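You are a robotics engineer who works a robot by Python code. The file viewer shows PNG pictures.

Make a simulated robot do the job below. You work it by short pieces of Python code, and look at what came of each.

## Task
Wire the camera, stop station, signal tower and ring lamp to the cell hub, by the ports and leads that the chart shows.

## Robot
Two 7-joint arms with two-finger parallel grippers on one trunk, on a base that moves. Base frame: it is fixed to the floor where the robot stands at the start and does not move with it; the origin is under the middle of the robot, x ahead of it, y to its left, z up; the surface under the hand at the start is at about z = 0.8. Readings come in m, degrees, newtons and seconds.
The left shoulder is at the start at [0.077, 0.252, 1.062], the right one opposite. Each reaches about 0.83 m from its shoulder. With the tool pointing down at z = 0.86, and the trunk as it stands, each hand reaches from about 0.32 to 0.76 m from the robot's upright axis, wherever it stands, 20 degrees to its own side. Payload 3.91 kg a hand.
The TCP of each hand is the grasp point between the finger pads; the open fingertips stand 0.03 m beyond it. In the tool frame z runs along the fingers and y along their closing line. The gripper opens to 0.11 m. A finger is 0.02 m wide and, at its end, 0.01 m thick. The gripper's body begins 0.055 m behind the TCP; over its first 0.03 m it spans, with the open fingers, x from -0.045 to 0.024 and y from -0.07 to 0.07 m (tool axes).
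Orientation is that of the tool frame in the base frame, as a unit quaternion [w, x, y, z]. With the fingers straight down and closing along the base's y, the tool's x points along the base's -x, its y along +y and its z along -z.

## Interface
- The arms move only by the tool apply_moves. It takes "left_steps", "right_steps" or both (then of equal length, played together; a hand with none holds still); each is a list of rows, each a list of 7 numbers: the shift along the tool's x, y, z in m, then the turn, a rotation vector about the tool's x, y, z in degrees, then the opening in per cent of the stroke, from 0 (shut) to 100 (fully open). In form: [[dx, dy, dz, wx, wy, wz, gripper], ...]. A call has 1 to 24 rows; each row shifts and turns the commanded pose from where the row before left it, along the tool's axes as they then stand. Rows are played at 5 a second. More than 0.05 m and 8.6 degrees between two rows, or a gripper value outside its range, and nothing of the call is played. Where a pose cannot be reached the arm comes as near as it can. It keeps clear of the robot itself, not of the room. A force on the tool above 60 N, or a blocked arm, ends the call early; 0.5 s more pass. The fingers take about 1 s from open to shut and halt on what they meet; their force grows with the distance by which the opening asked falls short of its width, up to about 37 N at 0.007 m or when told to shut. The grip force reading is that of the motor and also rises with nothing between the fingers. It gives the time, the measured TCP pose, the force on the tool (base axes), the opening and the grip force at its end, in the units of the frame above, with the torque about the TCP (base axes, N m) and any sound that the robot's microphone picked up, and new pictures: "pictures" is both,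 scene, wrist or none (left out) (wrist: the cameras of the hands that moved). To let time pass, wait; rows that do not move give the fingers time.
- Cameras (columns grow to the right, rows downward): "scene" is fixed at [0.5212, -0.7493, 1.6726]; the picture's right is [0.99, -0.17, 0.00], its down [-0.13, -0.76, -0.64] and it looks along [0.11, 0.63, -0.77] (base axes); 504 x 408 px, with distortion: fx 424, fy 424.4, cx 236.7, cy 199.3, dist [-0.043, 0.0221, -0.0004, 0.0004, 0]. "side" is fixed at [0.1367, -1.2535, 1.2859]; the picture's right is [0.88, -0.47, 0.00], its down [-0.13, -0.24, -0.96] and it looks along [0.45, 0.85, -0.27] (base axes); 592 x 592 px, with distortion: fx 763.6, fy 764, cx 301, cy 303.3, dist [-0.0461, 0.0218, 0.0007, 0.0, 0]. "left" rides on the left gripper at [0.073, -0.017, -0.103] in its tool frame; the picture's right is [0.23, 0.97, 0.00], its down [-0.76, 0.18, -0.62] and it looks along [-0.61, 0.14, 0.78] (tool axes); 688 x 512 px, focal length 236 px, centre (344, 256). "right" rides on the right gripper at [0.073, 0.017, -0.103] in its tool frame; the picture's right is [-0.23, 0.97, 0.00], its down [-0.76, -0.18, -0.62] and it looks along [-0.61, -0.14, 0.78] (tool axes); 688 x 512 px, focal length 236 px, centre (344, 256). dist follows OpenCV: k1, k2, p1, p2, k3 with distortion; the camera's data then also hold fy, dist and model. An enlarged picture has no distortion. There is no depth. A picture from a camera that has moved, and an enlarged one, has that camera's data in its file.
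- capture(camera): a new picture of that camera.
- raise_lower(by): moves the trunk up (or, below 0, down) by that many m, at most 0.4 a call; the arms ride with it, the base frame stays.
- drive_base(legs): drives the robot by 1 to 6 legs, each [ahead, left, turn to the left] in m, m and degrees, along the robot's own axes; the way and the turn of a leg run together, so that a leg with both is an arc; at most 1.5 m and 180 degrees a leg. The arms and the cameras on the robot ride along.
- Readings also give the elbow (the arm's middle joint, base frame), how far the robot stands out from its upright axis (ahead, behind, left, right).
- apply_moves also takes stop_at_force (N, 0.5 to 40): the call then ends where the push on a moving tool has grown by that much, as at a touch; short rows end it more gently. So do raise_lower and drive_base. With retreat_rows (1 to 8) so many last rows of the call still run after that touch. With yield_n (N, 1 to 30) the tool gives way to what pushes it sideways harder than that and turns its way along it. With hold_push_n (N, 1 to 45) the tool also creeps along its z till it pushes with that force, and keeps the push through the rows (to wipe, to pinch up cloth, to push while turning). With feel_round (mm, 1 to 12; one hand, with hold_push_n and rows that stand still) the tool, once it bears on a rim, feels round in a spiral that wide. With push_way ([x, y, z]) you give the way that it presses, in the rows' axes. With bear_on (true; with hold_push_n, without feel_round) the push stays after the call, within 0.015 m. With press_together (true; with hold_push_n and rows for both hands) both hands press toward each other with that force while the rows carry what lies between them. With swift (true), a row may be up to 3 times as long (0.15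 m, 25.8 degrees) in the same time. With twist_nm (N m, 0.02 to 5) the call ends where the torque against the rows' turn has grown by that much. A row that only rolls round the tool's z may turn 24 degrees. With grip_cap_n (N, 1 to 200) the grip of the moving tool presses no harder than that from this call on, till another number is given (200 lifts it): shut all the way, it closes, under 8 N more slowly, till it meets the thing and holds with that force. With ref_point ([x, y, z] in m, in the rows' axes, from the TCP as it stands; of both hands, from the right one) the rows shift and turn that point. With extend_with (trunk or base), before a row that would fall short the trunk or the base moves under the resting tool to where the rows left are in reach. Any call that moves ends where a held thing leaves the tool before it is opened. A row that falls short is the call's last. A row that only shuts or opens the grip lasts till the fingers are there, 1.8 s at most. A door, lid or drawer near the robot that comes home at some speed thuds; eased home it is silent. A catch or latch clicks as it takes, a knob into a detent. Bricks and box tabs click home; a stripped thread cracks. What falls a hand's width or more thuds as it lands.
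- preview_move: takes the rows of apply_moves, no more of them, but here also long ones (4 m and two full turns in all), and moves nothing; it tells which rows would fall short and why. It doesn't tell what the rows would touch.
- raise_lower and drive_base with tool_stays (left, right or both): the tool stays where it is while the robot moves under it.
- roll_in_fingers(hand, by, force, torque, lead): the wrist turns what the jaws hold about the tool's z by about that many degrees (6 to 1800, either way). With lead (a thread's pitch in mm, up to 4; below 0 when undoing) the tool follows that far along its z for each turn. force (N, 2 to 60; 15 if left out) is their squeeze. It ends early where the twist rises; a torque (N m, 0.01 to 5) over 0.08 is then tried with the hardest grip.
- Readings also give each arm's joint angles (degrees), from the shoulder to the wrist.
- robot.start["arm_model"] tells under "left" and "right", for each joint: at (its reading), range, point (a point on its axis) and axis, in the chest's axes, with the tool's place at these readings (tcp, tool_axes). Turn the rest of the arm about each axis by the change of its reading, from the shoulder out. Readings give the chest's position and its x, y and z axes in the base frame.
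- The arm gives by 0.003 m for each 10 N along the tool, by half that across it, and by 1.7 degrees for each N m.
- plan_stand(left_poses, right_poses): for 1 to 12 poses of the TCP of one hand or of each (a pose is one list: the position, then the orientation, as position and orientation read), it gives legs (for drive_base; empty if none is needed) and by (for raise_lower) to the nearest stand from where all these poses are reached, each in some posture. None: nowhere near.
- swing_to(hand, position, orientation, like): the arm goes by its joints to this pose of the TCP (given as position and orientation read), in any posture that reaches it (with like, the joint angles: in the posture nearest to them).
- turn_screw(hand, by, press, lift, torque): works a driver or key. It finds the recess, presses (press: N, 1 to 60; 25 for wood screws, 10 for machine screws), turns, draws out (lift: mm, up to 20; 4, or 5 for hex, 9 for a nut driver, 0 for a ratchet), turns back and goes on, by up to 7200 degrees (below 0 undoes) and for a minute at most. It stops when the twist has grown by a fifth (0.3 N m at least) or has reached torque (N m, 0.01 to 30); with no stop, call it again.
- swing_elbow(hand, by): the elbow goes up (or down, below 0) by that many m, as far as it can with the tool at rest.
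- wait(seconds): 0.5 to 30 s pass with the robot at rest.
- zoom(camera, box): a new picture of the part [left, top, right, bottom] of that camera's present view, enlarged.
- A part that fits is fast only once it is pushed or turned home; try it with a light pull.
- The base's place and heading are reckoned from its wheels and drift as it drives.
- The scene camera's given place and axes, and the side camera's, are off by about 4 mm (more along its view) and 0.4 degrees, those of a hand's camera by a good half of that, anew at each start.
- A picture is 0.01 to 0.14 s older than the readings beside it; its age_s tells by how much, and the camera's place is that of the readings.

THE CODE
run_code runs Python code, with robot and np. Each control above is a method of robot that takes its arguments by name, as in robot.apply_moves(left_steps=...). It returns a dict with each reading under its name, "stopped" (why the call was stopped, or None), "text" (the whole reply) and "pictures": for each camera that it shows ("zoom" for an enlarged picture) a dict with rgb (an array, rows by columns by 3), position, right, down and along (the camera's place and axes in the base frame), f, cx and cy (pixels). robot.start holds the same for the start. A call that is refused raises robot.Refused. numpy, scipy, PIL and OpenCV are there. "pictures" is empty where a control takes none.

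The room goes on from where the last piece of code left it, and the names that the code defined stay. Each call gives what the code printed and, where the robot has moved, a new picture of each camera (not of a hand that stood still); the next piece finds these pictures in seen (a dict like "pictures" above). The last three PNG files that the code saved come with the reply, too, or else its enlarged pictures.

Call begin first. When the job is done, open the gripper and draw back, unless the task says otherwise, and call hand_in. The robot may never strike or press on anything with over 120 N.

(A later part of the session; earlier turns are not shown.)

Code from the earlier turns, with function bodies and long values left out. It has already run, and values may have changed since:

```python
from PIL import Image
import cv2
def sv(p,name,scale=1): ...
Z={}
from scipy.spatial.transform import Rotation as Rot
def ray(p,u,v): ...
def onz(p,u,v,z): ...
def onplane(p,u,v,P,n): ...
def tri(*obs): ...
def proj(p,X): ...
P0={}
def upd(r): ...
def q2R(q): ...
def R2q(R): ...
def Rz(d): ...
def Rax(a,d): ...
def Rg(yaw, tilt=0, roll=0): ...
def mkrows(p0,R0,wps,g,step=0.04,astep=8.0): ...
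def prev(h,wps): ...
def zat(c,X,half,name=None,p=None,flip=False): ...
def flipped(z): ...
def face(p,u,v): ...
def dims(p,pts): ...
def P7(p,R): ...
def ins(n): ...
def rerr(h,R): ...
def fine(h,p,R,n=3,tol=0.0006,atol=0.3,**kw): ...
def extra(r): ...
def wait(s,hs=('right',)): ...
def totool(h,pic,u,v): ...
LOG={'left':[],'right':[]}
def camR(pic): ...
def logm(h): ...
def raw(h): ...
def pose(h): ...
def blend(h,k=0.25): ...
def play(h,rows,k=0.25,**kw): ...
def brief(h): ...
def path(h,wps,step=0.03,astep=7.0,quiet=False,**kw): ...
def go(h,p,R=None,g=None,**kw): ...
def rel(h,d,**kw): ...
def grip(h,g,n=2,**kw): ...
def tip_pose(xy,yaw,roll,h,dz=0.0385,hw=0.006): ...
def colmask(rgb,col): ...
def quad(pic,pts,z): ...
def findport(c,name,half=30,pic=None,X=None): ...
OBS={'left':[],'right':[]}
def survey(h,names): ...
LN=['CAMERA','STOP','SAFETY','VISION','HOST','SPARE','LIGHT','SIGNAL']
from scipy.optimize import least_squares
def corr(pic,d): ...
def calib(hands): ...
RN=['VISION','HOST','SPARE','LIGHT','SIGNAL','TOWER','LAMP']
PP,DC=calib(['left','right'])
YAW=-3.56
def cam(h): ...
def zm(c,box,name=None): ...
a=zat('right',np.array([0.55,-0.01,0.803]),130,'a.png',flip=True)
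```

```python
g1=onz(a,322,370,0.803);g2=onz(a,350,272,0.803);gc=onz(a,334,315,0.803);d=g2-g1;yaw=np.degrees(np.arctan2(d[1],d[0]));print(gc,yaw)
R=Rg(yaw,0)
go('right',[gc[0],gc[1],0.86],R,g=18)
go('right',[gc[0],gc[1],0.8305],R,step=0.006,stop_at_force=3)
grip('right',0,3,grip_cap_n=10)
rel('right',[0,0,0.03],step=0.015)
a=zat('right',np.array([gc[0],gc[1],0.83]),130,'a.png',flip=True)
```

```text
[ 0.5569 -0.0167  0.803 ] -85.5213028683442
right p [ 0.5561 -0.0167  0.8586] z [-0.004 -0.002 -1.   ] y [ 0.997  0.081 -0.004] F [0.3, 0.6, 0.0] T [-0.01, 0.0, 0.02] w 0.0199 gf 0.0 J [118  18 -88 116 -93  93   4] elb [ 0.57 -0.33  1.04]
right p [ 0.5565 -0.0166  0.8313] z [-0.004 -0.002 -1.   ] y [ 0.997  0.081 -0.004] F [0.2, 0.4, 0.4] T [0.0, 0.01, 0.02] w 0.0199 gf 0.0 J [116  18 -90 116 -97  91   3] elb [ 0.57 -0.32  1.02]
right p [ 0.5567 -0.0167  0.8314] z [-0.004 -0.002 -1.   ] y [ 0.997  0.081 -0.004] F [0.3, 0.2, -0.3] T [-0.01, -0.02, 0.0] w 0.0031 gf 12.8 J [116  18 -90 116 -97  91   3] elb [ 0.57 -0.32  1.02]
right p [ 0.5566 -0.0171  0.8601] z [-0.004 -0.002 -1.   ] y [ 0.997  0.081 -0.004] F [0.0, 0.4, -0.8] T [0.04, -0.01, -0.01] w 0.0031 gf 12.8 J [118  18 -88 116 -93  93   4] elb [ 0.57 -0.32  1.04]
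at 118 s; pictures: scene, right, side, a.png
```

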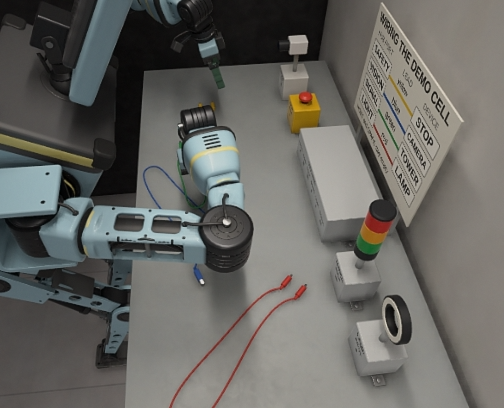

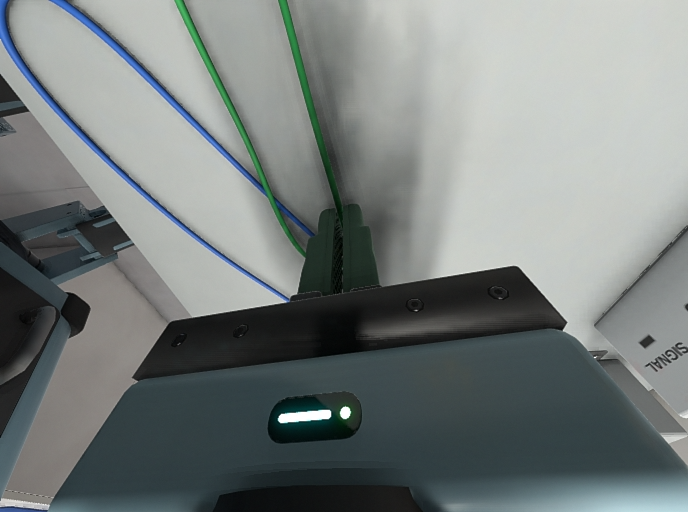

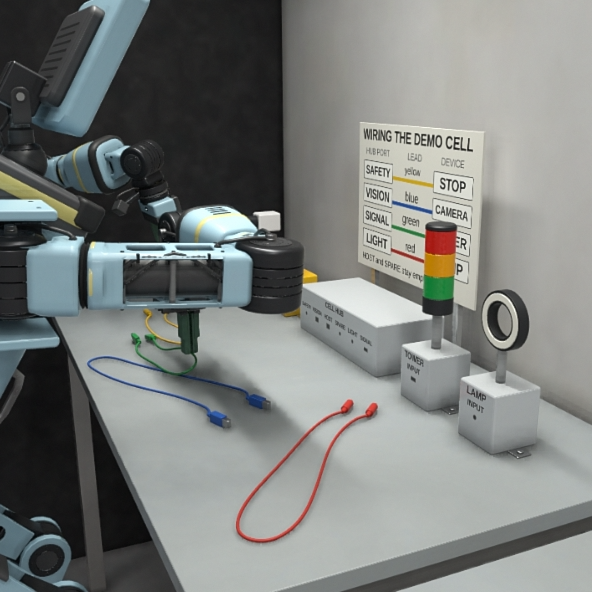

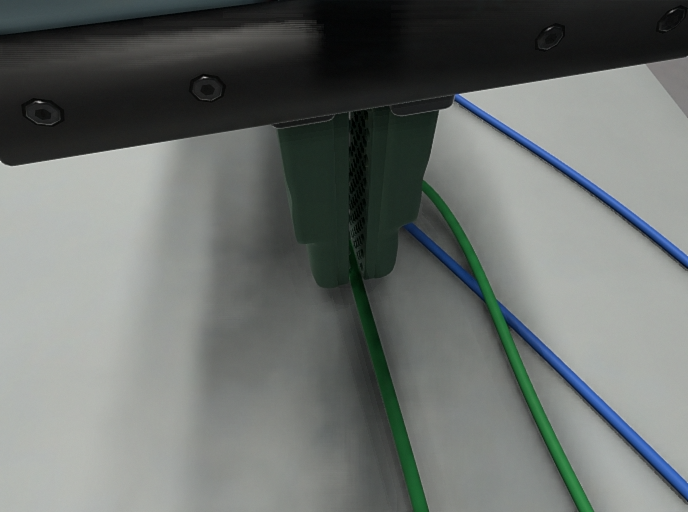

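```python
path('right',[([0.69,-0.06,0.865],Rg(-60,0)),([0.735,-0.14,0.86],Rg(-70,0)),([0.73,-0.245,0.85],Rg(-82,0))],step=0.02)
rel('right',[0,0,-0.017],step=0.006)
grip('right',18,3)
rel('right',[0,0,0.08])
go('right',[0.62,-0.30,0.97],Rg(-65,0))
```

```text
right p [ 0.7286 -0.2447  0.8507] z [ 0.006 -0.005 -1.   ] y [0.991 0.137 0.005] F [0.8, 0.4, -0.5] T [0.01, -0.03, 0.01] w 0.0031 gf 12.6 J [118  44 -87  93 -94  90 -48] elb [ 0.51 -0.46  1.04]
right p [ 0.7289 -0.2471  0.8339] z [ 0.004  0.002 -1.   ] y [0.991 0.137 0.004] F [0.5, 0.7, -0.6] T [0.03, -0.01, 0.0] w 0.0031 gf 12.9 J [116  44 -88  93 -95  88 -48] elb [ 0.51 -0.46  1.04]
right p [ 0.7288 -0.2471  0.8339] z [ 0.003  0.003 -1.   ] y [0.991 0.137 0.003] F [-0.6, -0.3, -0.5] T [0.0, -0.02, -0.02] w 0.0195 gf 0.1 J [116  44 -88  93 -95  88 -48] elb [ 0.51 -0.46  1.03]
right p [ 0.729  -0.2444  0.9146] z [ 0.003  0.003 -1.   ] y [0.991 0.137 0.003] F [0.2, 0.0, 0.3] T [-0.03, -0.04, -0.02] w 0.0195 gf 0.1 J [123  43 -84  93 -89  96 -48] elb [ 0.51 -0.46  1.07]
right p [ 0.6206 -0.2981  0.9703] z [-0.001 -0.002 -1.   ] y [ 0.908  0.419 -0.002] F [0.2, 0.8, -0.1] T [-0.02, 0.0, 0.01] w 0.0195 gf 0.1 J [130  62 -80 116 -80 103 -59] elb [ 0.43 -0.53  1.09]
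at 127 s; pictures: scene, right, side
```

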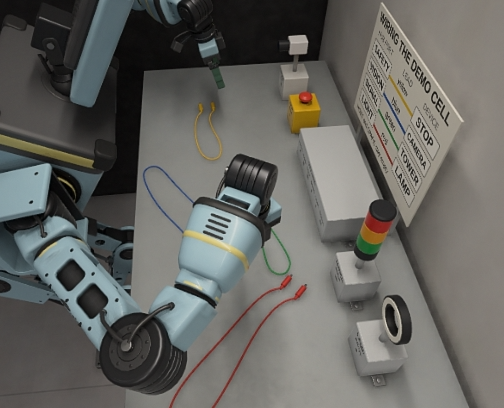

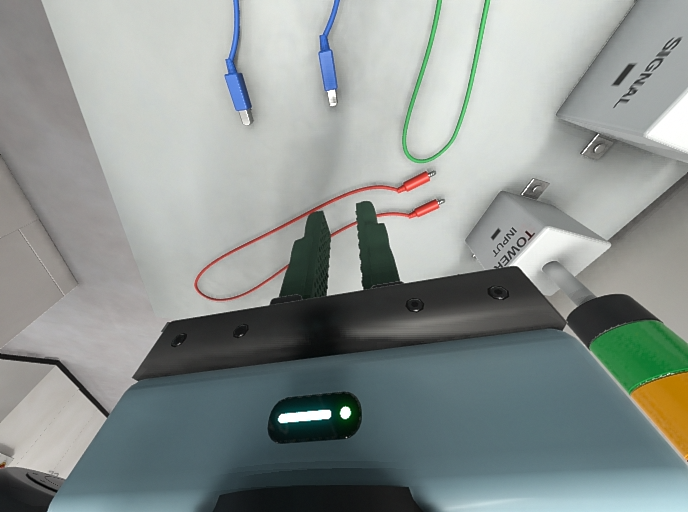

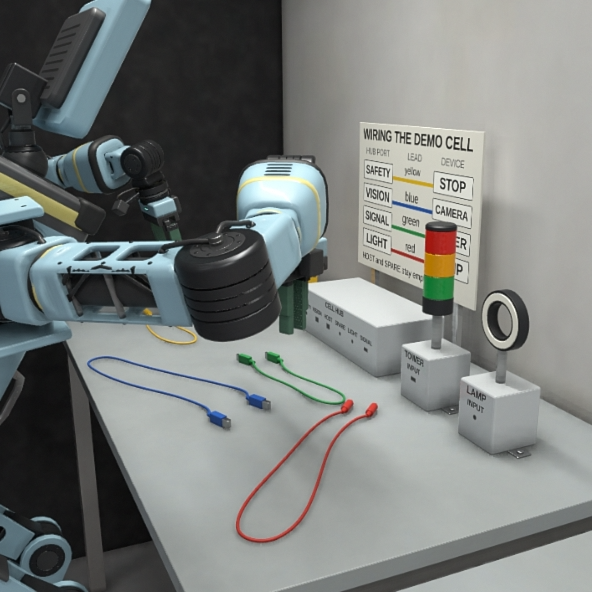

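```python
for yw in (0,-15,-30):
    print(yw)
    prev('right',[([0.66,-0.03,0.96],Rg(yw,-15,45))])
    prev('left',[([0.62,0.01,0.96],Rg(yw,22,-45))])
go('right',[0.60,-0.245,0.88],Rg(-65,-15),g=22)
a=zat('right',np.array([0.588,-0.232,0.81]),50,'a.png',flip=True)
b=zat('side',np.array([0.595,-0.24,0.84]),50,'b.png')
```

```text
0
every row is in reach
every row is in reach
-15
every row is in reach
every row is in reach
-30
every row is in reach
every row is in reach
right p [ 0.6003 -0.2464  0.8803] z [-0.111  0.235 -0.966] y [ 0.907  0.422 -0.001] F [0.4, -0.8, 0.5] T [0.02, -0.02, 0.01] w 0.0243 gf 0.1 J [116  62 -81 119 -78  86 -58] elb [ 0.43 -0.53  1.04]
at 129 s; pictures: scene, right, side, a.png, b.png
```

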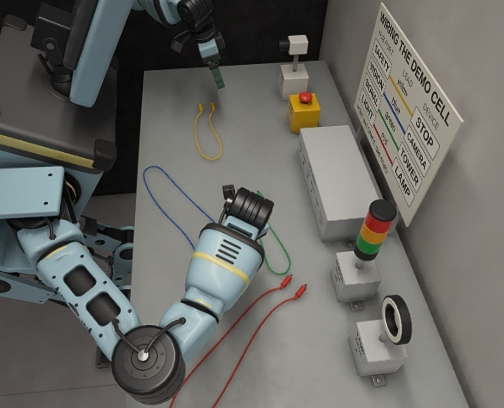

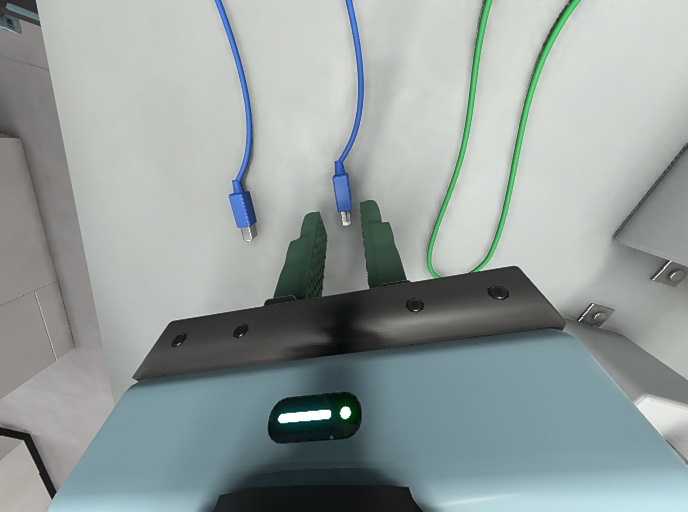

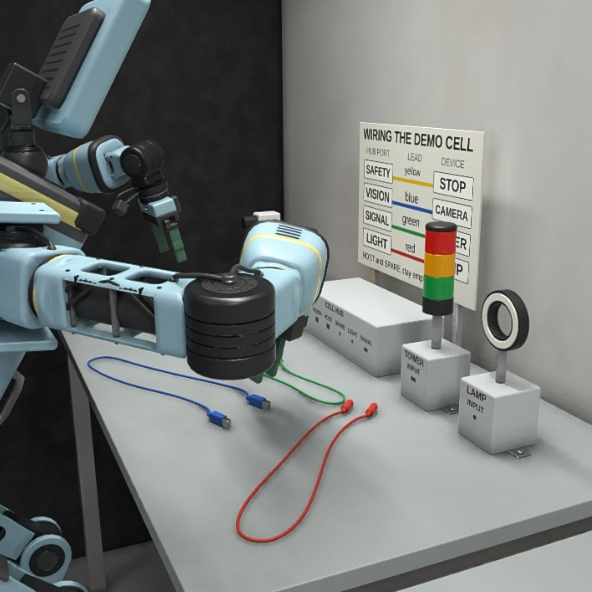

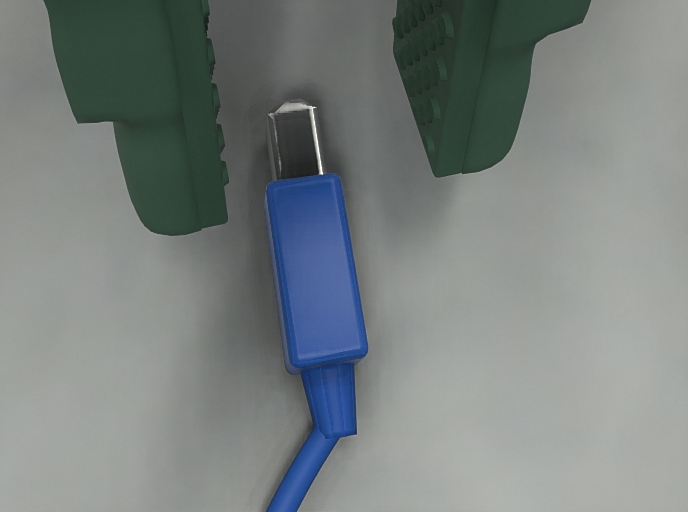

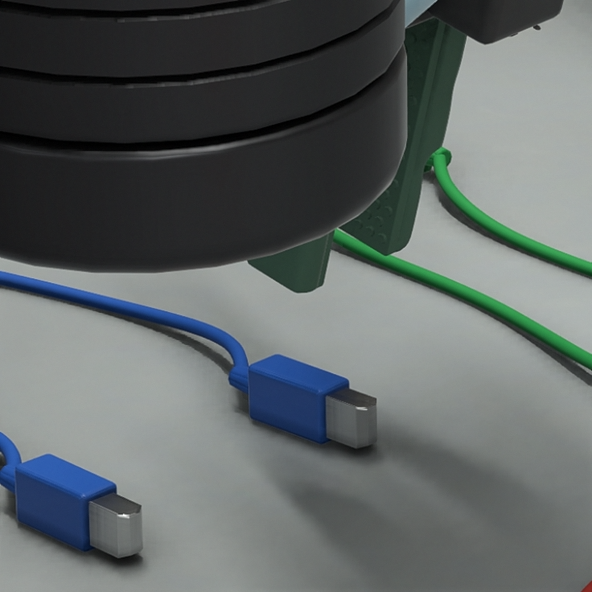

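```python
TZ=0.8007
BIAS={'right':np.array([0,-0.0006,-0.0012]),'left':np.array([0,0.0001,0.0019])}
def true_pose(h):
    p,R=pose(h); return p+R@BIAS[h],R
def totool(h,pic,u,v):
    # ray in the tool frame, through the camera's own mount (free of reading noise)
    m=np.array([0.073,0.017 if h=='right' else -0.017,-0.103]); Rm=Rot.from_matrix([l[1] for l in LOG[h]]).mean().as_matrix()
    o=m+Rm@DC[h][:3]; Rc=Rm@Rot.from_rotvec(DC[h][3:]).as_matrix()
    d=np.array([(u-pic['cx'])/pic['f'],(v-pic['cy'])/pic['f'],1.])
    if pic.get('flip'): d[:2]*=-1
    d=Rc@d; return o,d/np.linalg.norm(d)
_fl=flipped
def flipped(z):
    z=_fl(z); z['flip']=True; return z
a['flip']=True
for q in [(227,221),(438,177)]:
    o,d=totool('right',a,*q); print(o+d*(0.03-o[2])/d[2])
c,yaw=quad(a,[(266,183),(340,172),(368,354),(292,366)],TZ+0.015)
ax=Rz(yaw)@np.array([1.,0,0]); print('nose tip',(onz(a,293,103,TZ+0.012)-c)@ax)
def tcp_for(h,R,tip_world,tip_tool=(0,0,0.03)): return np.asarray(tip_world)-R@(np.asarray(tip_tool)+BIAS[h])
R=Rg(yaw,-15); sh=c+ax*0.0135
tipw=sh+ax*0.0115; tipw[2]=TZ+0.0036
t=tcp_for('right',R,tipw)
go('right',t+[0,0,0.02],R,g=20)
go('right',t,R,step=0.005,stop_at_force=3)
a=zat('right',sh-[0,0,0.007],50,'a.png',flip=True)
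b=zat('side',sh+[0,0,0.01],50,'b.png')
```

```text
[0.0106 0.0133 0.03  ]
[ 0.0108 -0.0129  0.03  ]
centre [ 0.5916 -0.2281  0.8157] yaw -69.3 [0.0116, 0.0271, 0.0113, 0.027]
nose tip 0.0263753269667278
right p [ 0.6044 -0.2589  0.8529] z [-0.089  0.24  -0.967] y [0.936 0.352 0.001] F [0.3, -0.1, 0.0] T [-0.03, -0.02, 0.0] w 0.0242 gf 0.0 J [116  64 -86 119 -81  82 -57] elb [ 0.42 -0.54  1.04]
right p [ 0.6031 -0.259   0.8337] z [-0.089  0.24  -0.967] y [0.936 0.352 0.001] F [0.0, 0.3, 0.3] T [0.01, 0.02, 0.0] w 0.022 gf 0.0 J [114  64 -86 118 -83  80 -57] elb [ 0.42 -0.53  1.03]
at 132 s; pictures: scene, right, side, a.png, b.png
```

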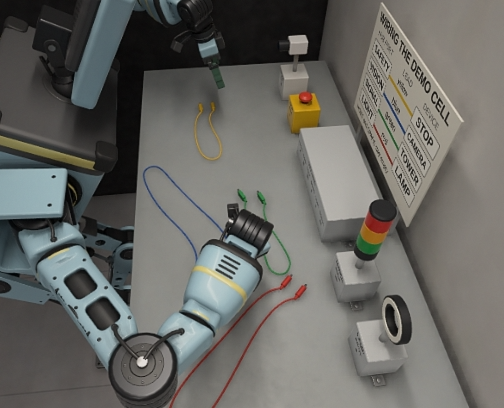

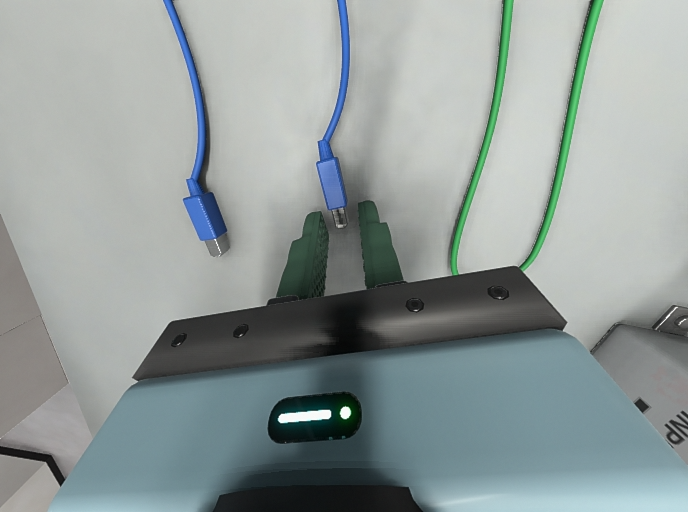

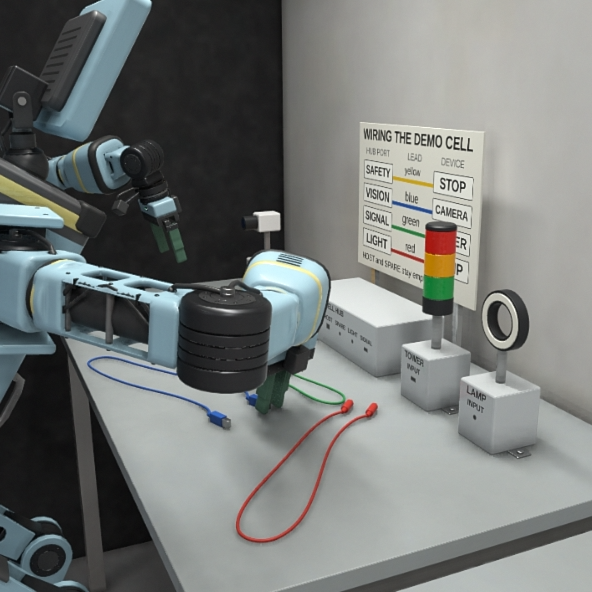

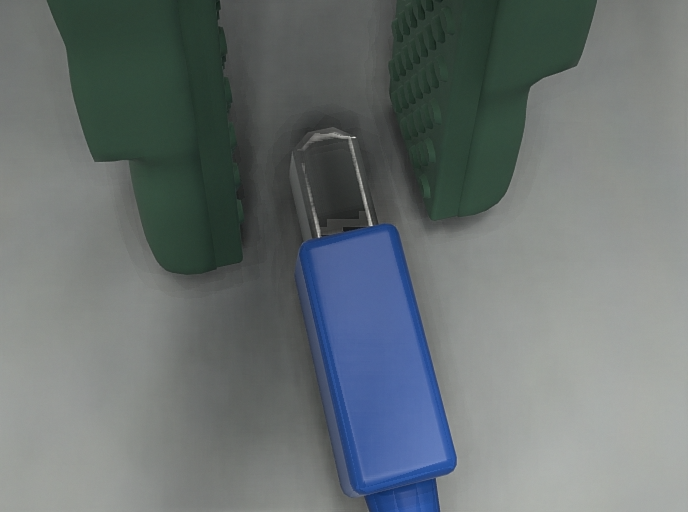

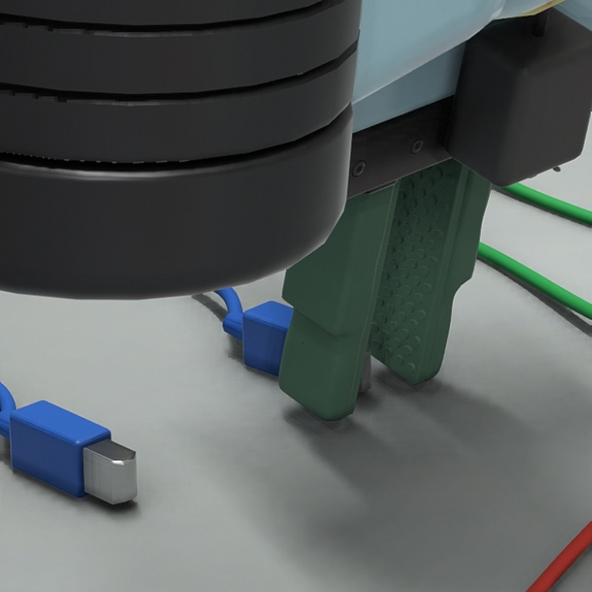

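```python
rel('right',ax*0.0007,quiet=True)
grip('right',0,4,grip_cap_n=30)
a=zat('right',sh-[0,0,0.007],50,'a.png',flip=True)
pA,RA=true_pose('right')
# plug frame (origin: shoulder centre on the axis) in A's tool frame
SHA=RA.T@(np.array([sh[0],sh[1],TZ+0.0075])-pA); SHA[1]=0; print(SHA)
rel('right',[0,0,0.05],step=0.015)
b=zat('right',sh+[0,0,0.043],50,'b.png',flip=True)
```

```text
right p [ 0.6042 -0.2594  0.8323] z [-0.089  0.24  -0.967] y [0.936 0.352 0.001] F [0.2, 0.4, -0.2] T [-0.02, 0.03, -0.02] w 0.007 gf 31.1 J [114  64 -86 118 -83  80 -58] elb [ 0.42 -0.54  1.03]
[0.0129 0.     0.0298]
right p [ 0.6024 -0.2573  0.8833] z [-0.089  0.24  -0.967] y [0.936 0.352 0.001] F [-0.5, -1.1, -0.2] T [0.04, 0.02, 0.04] w 0.007 gf 31.2 J [117  64 -83 119 -78  85 -56] elb [ 0.42 -0.54  1.05]
at 135 s; pictures: scene, right, side, a.png, b.png
```

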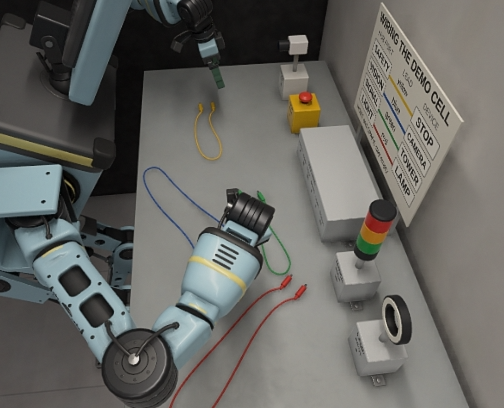

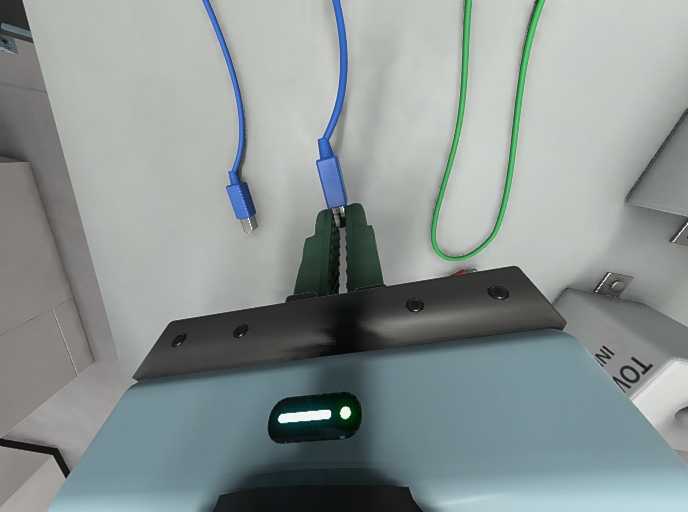

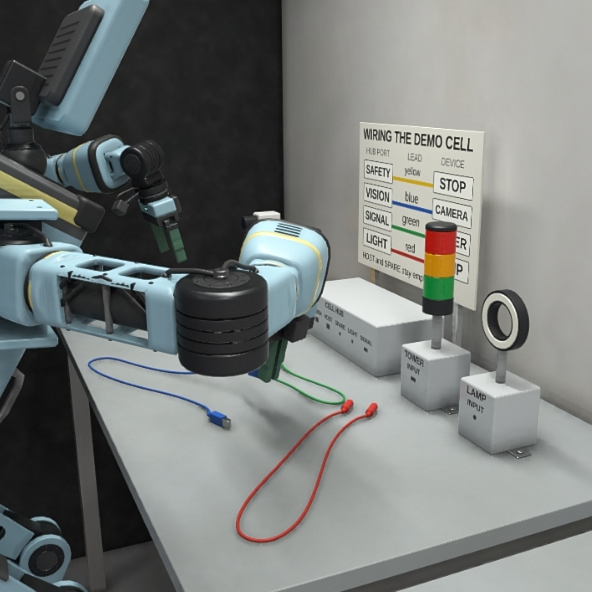

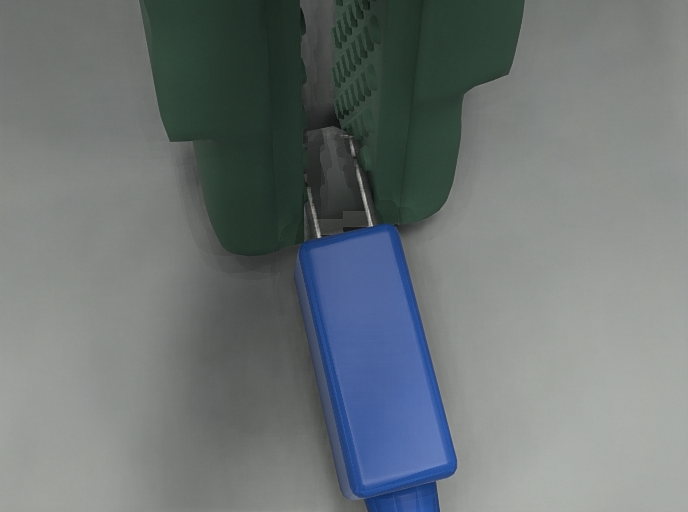

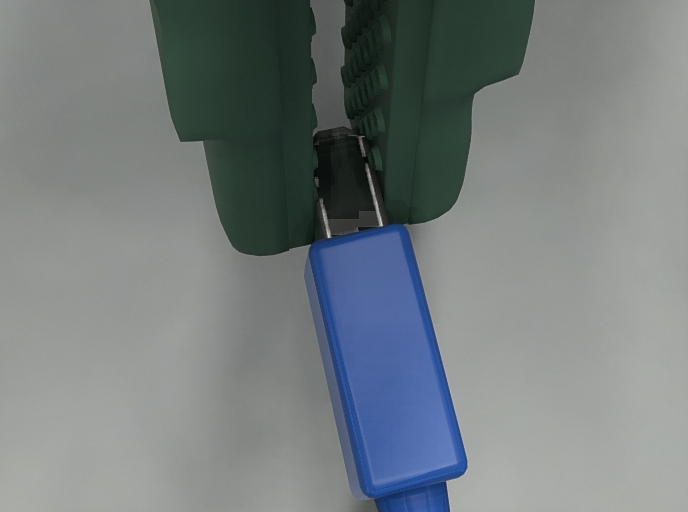

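```python
HY=-25; HP=np.array([0.68,0.0,0.93]); TB=25
RAh=Rg(HY,-15,45); pAh=tcp_for('right',RAh,HP,SHA)
path('right',[([0.63,-0.20,0.95],Rg(-55,-15,10)),(pAh,RAh)],step=0.02,astep=5)
hax=Rz(HY)@np.array([1.,0,0])
RB=Rg(HY,TB,-45); GB=np.array([0,0,0.022]); pB=tcp_for('left',RB,HP-hax*0.0155,GB)
print(pAh,pB)
prev('left',[(pB-RB[:,2]*0.08,RB),(pB,RB)])
go('left',pB-RB[:,2]*0.08,RB,g=32)
a=zat('left',HP-hax*0.013,60,'a.png',flip=True)
b=zat('right',HP-hax*0.013,80,'b.png',flip=True)
```

```text
right p [ 0.6914 -0.0238  0.9482] z [ 0.053  0.731 -0.681] y [0.296 0.64  0.709] F [0.7, 1.1, 0.1] T [-0.01, -0.02, -0.01] w 0.007 gf 31.7 J [110  36 -72 104 -80  59 -99] elb [ 0.53 -0.42  1.01]
[ 0.691  -0.0236  0.9476] [0.6632 0.0246 0.9454]
every row is in reach
left p [0.6526 0.0851 0.9958] z [ 0.11  -0.759 -0.642] y [ 0.297  0.641 -0.708] F [-0.6, 0.1, 0.2] T [0.0, -0.02, -0.01] w 0.0357 gf 0.1 J [121  51 -79 116 110 -52  46] elb [0.48 0.49 1.07]
at 141 s; pictures: scene, right, left, side, a.png, b.png
```

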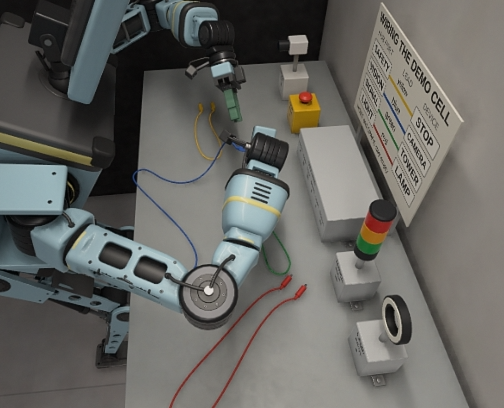

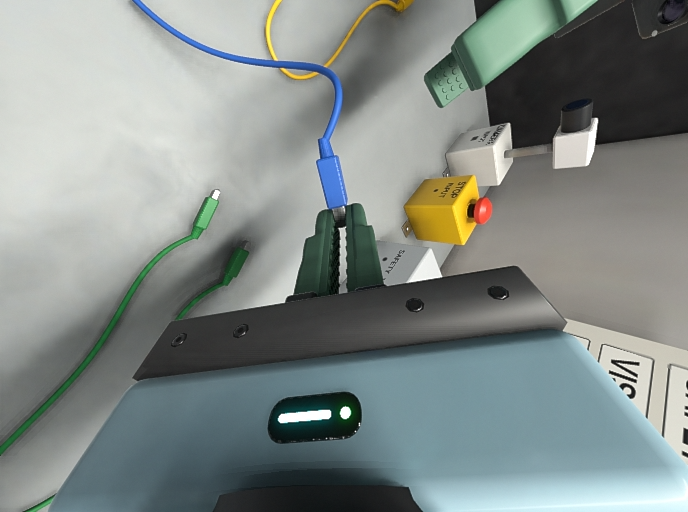

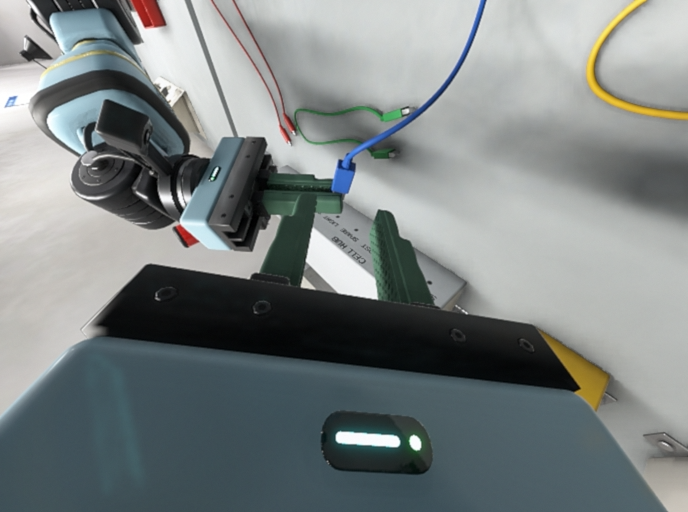

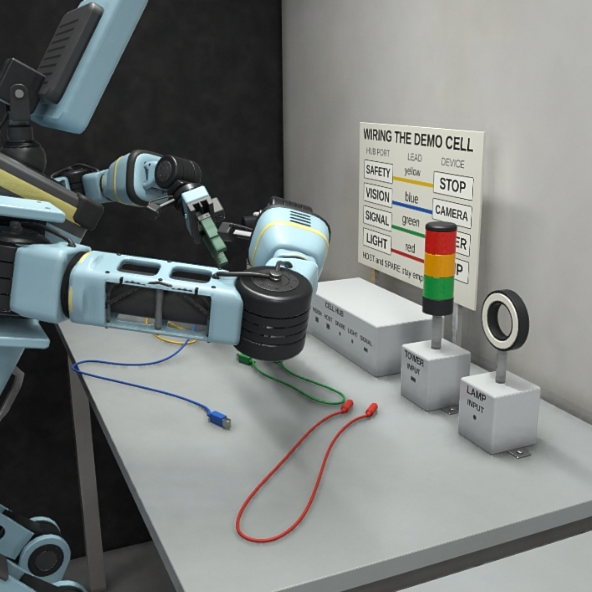

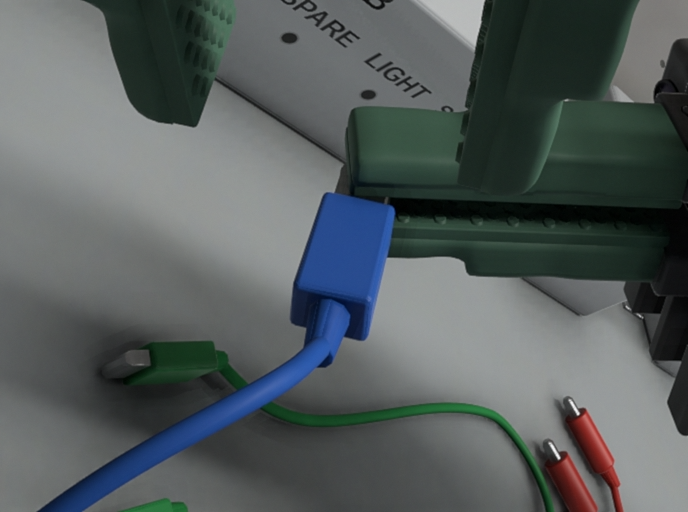

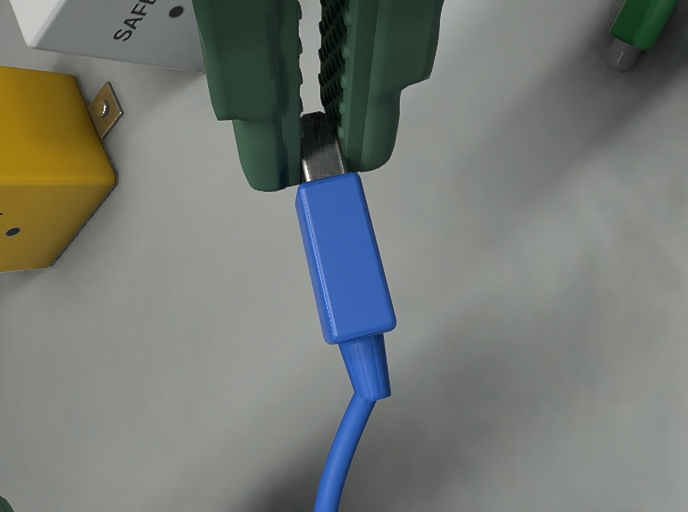

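```python
def drawbox(pic,O,Rp,lo,hi,im=None,col=(255,255,0)):
    im=np.ascontiguousarray(pic['rgb'].astype(np.uint8).copy()) if im is None else im
    C=[np.array([x,y,z]) for x in(lo[0],hi[0]) for y in(lo[1],hi[1]) for z in(lo[2],hi[2])]
    for i in range(8):
        for j in range(i):
            if bin(i^j).count('1')==1:
                p1=proj(pic,O+Rp@C[i]);p2=proj(pic,O+Rp@C[j]);cv2.line(im,tuple((p1*16).astype(int).tolist()),tuple((p2*16).astype(int).tolist()),col,1,cv2.LINE_AA,4)
    return im
def save(im,name): Image.fromarray(im).save(name)
go('left',pB-RB[:,2]*0.03,RB,step=0.015,stop_at_force=4)
Rp=Rz(HY)@Rax([1,0,0],-45)   # plug frame: x axis, y wide, z thin
a=zat('left',HP-hax*0.013,55,flip=True); b=zat('right',HP-hax*0.013,80,flip=True)
for pic,n in((a,'a.png'),(b,'b.png')):
    save(drawbox(pic,HP,Rp,(-0.0275,-0.0075,-0.006),(0,0.0075,0.006)),n)
```

```text
left p [0.6613 0.0484 0.9655] z [ 0.112 -0.759 -0.642] y [ 0.294  0.642 -0.708] F [0.8, 0.5, -0.2] T [-0.03, -0.02, 0.0] w 0.0357 gf 0.2 J [120  45 -83 114 104 -47  50] elb [0.5  0.47 1.06]
at 143 s; pictures: scene, left, side, a.png, b.png
```

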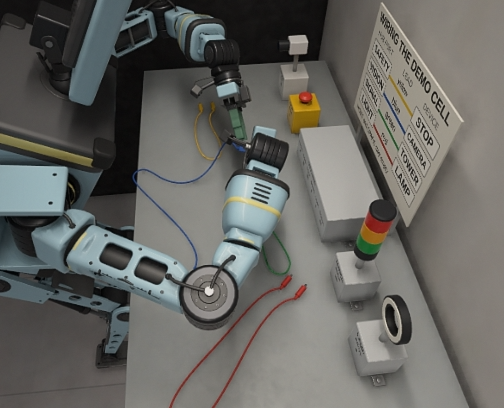

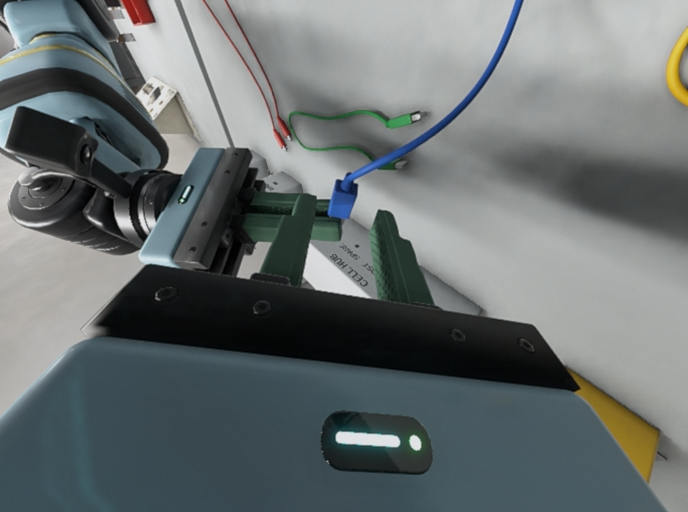

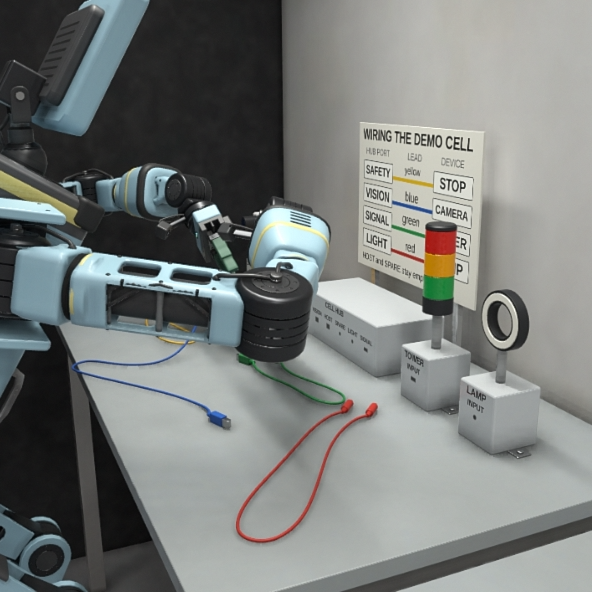

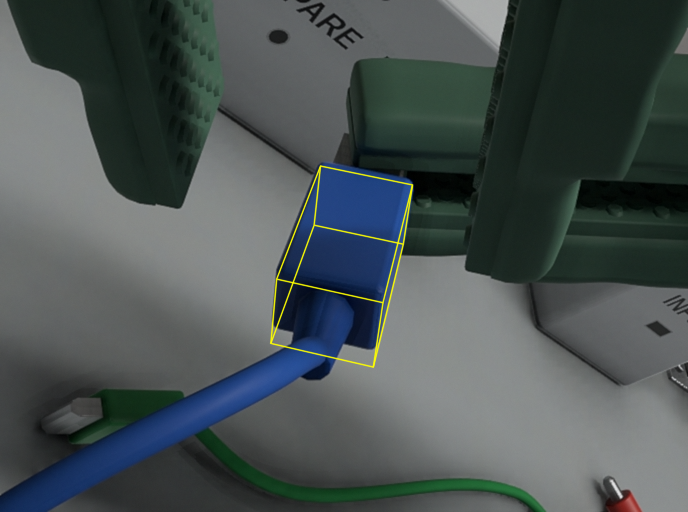

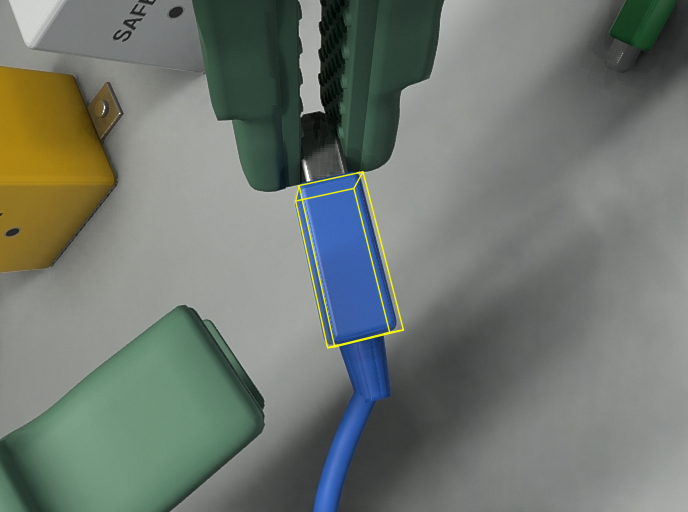

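```python
r=go('left',pB,RB,step=0.005,stop_at_force=4)
b=zat('right',HP-hax*0.013,80,'b.png',flip=True)
if not r['stopped']:
    grip('left',0,4,grip_cap_n=200); brief('right')
a=zat('left',HP-hax*0.013,55,'a.png',flip=True); c=zat('right',HP-hax*0.013,80,'c.png',flip=True)
```

```text
left p [0.6623 0.0237 0.9457] z [ 0.111 -0.759 -0.642] y [ 0.295  0.642 -0.708] F [0.7, 0.1, -0.9] T [0.0, -0.02, -0.03] w 0.0357 gf 0.1 J [119  41 -85 113 100 -45  53] elb [0.52 0.45 1.05]
left p [0.6621 0.0237 0.9457] z [ 0.115 -0.761 -0.638] y [ 0.304  0.639 -0.707] F [0.1, -0.5, 0.0] T [-0.03, -0.04, 0.06] w 0.0149 gf 36.9 J [119  41 -85 113  99 -44  53] elb [0.52 0.45 1.05]
right p [ 0.6914 -0.0236  0.9478] z [ 0.051  0.729 -0.682] y [0.299 0.64  0.707] F [0.0, 0.2, -0.9] T [0.04, 0.01, -0.01] w 0.007 gf 31.9 J [110  36 -72 104 -80  59 -99] elb [ 0.53 -0.42  1.01]
at 146 s; pictures: scene, left, side, b.png, a.png, c.png
```

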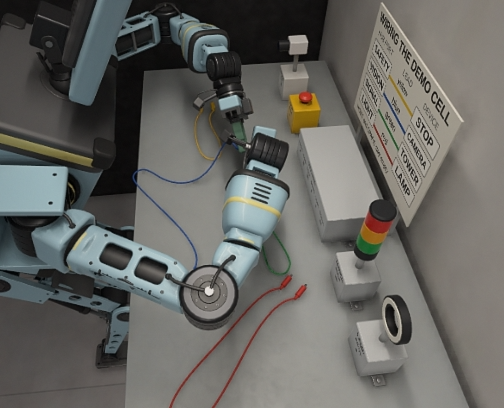

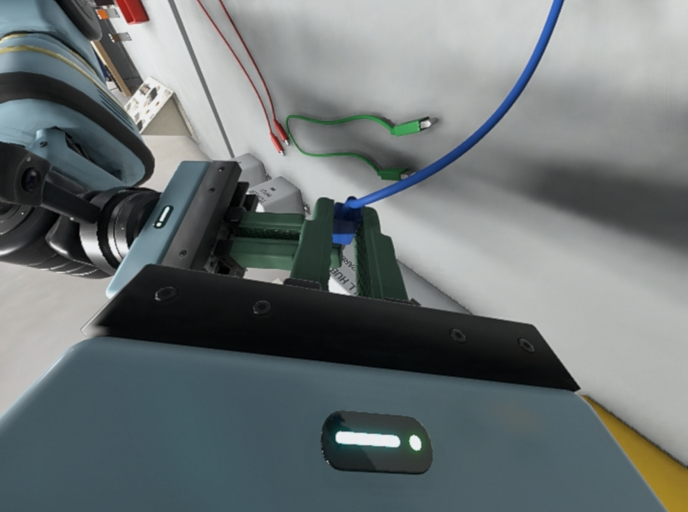

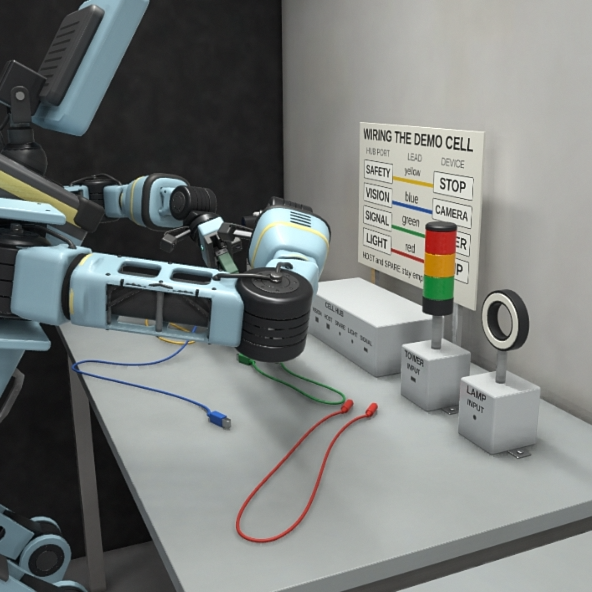

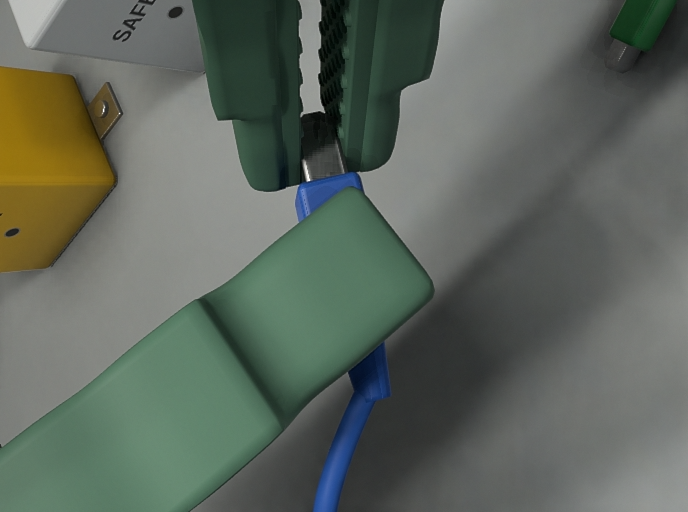

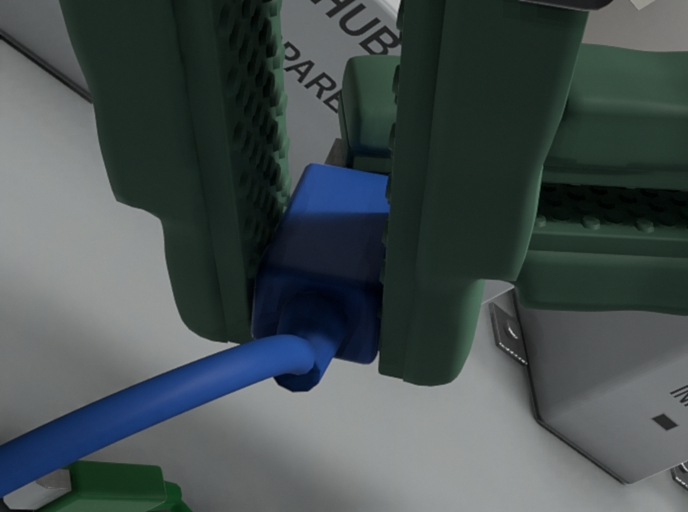

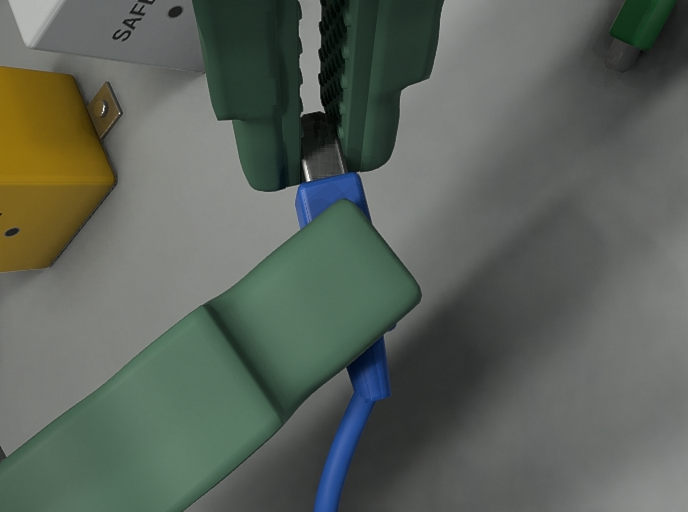

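```python
grip('right',22,3)
p,R=pose('right')
go('right',p-R[:,2]*0.012+hax*0.004,R,step=0.006)
a=zat('right',HP,70,flip=True)
save(drawbox(a,HP,Rp,(0,-0.00585,-0.004),(0.013,0.00585,0.004),drawbox(a,HP,Rp,(-0.0275,-0.0075,-0.006),(0,0.0075,0.006))),'a.png')
go('right',p-R[:,2]*0.07+hax*0.01,R,step=0.02)
brief('left')
b=zat('left',HP,45,flip=True); sv(b,'b.png')
save(drawbox(b,HP,Rp,(0,-0.00585,-0.004),(0.013,0.00585,0.004),drawbox(b,HP,Rp,(-0.0275,-0.0075,-0.006),(0,0.0075,0.006))),'c.png')
```

```text
right p [ 0.6915 -0.0236  0.9478] z [ 0.051  0.729 -0.682] y [0.299 0.64  0.707] F [-0.3, -0.3, 0.2] T [-0.04, -0.01, -0.02] w 0.0237 gf 0.0 J [110  36 -72 104 -80  59 -99] elb [ 0.53 -0.42  1.01]
right p [ 0.6932 -0.0349  0.9557] z [ 0.051  0.729 -0.682] y [0.299 0.64  0.707] F [-0.4, -0.1, -0.3] T [-0.03, -0.02, 0.0] w 0.0237 gf 0.1 J [ 111   37  -71  103  -78   60 -100] elb [ 0.52 -0.43  1.01]
right p [ 0.6972 -0.0791  0.9949] z [ 0.051  0.729 -0.682] y [0.299 0.64  0.707] F [0.4, -0.9, 0.7] T [0.02, -0.03, 0.02] w 0.0237 gf 0.1 J [ 114   42  -68  103  -71   65 -104] elb [ 0.51 -0.46  1.04]
left p [0.6619 0.0238 0.9456] z [ 0.115 -0.761 -0.638] y [ 0.304  0.639 -0.707] F [0.2, 0.3, -0.8] T [0.04, 0.02, -0.01] w 0.0149 gf 36.8 J [119  42 -85 113  99 -44  53] elb [0.52 0.45 1.05]
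at 149 s; pictures: scene, right, side, a.png, b.png, c.png
```

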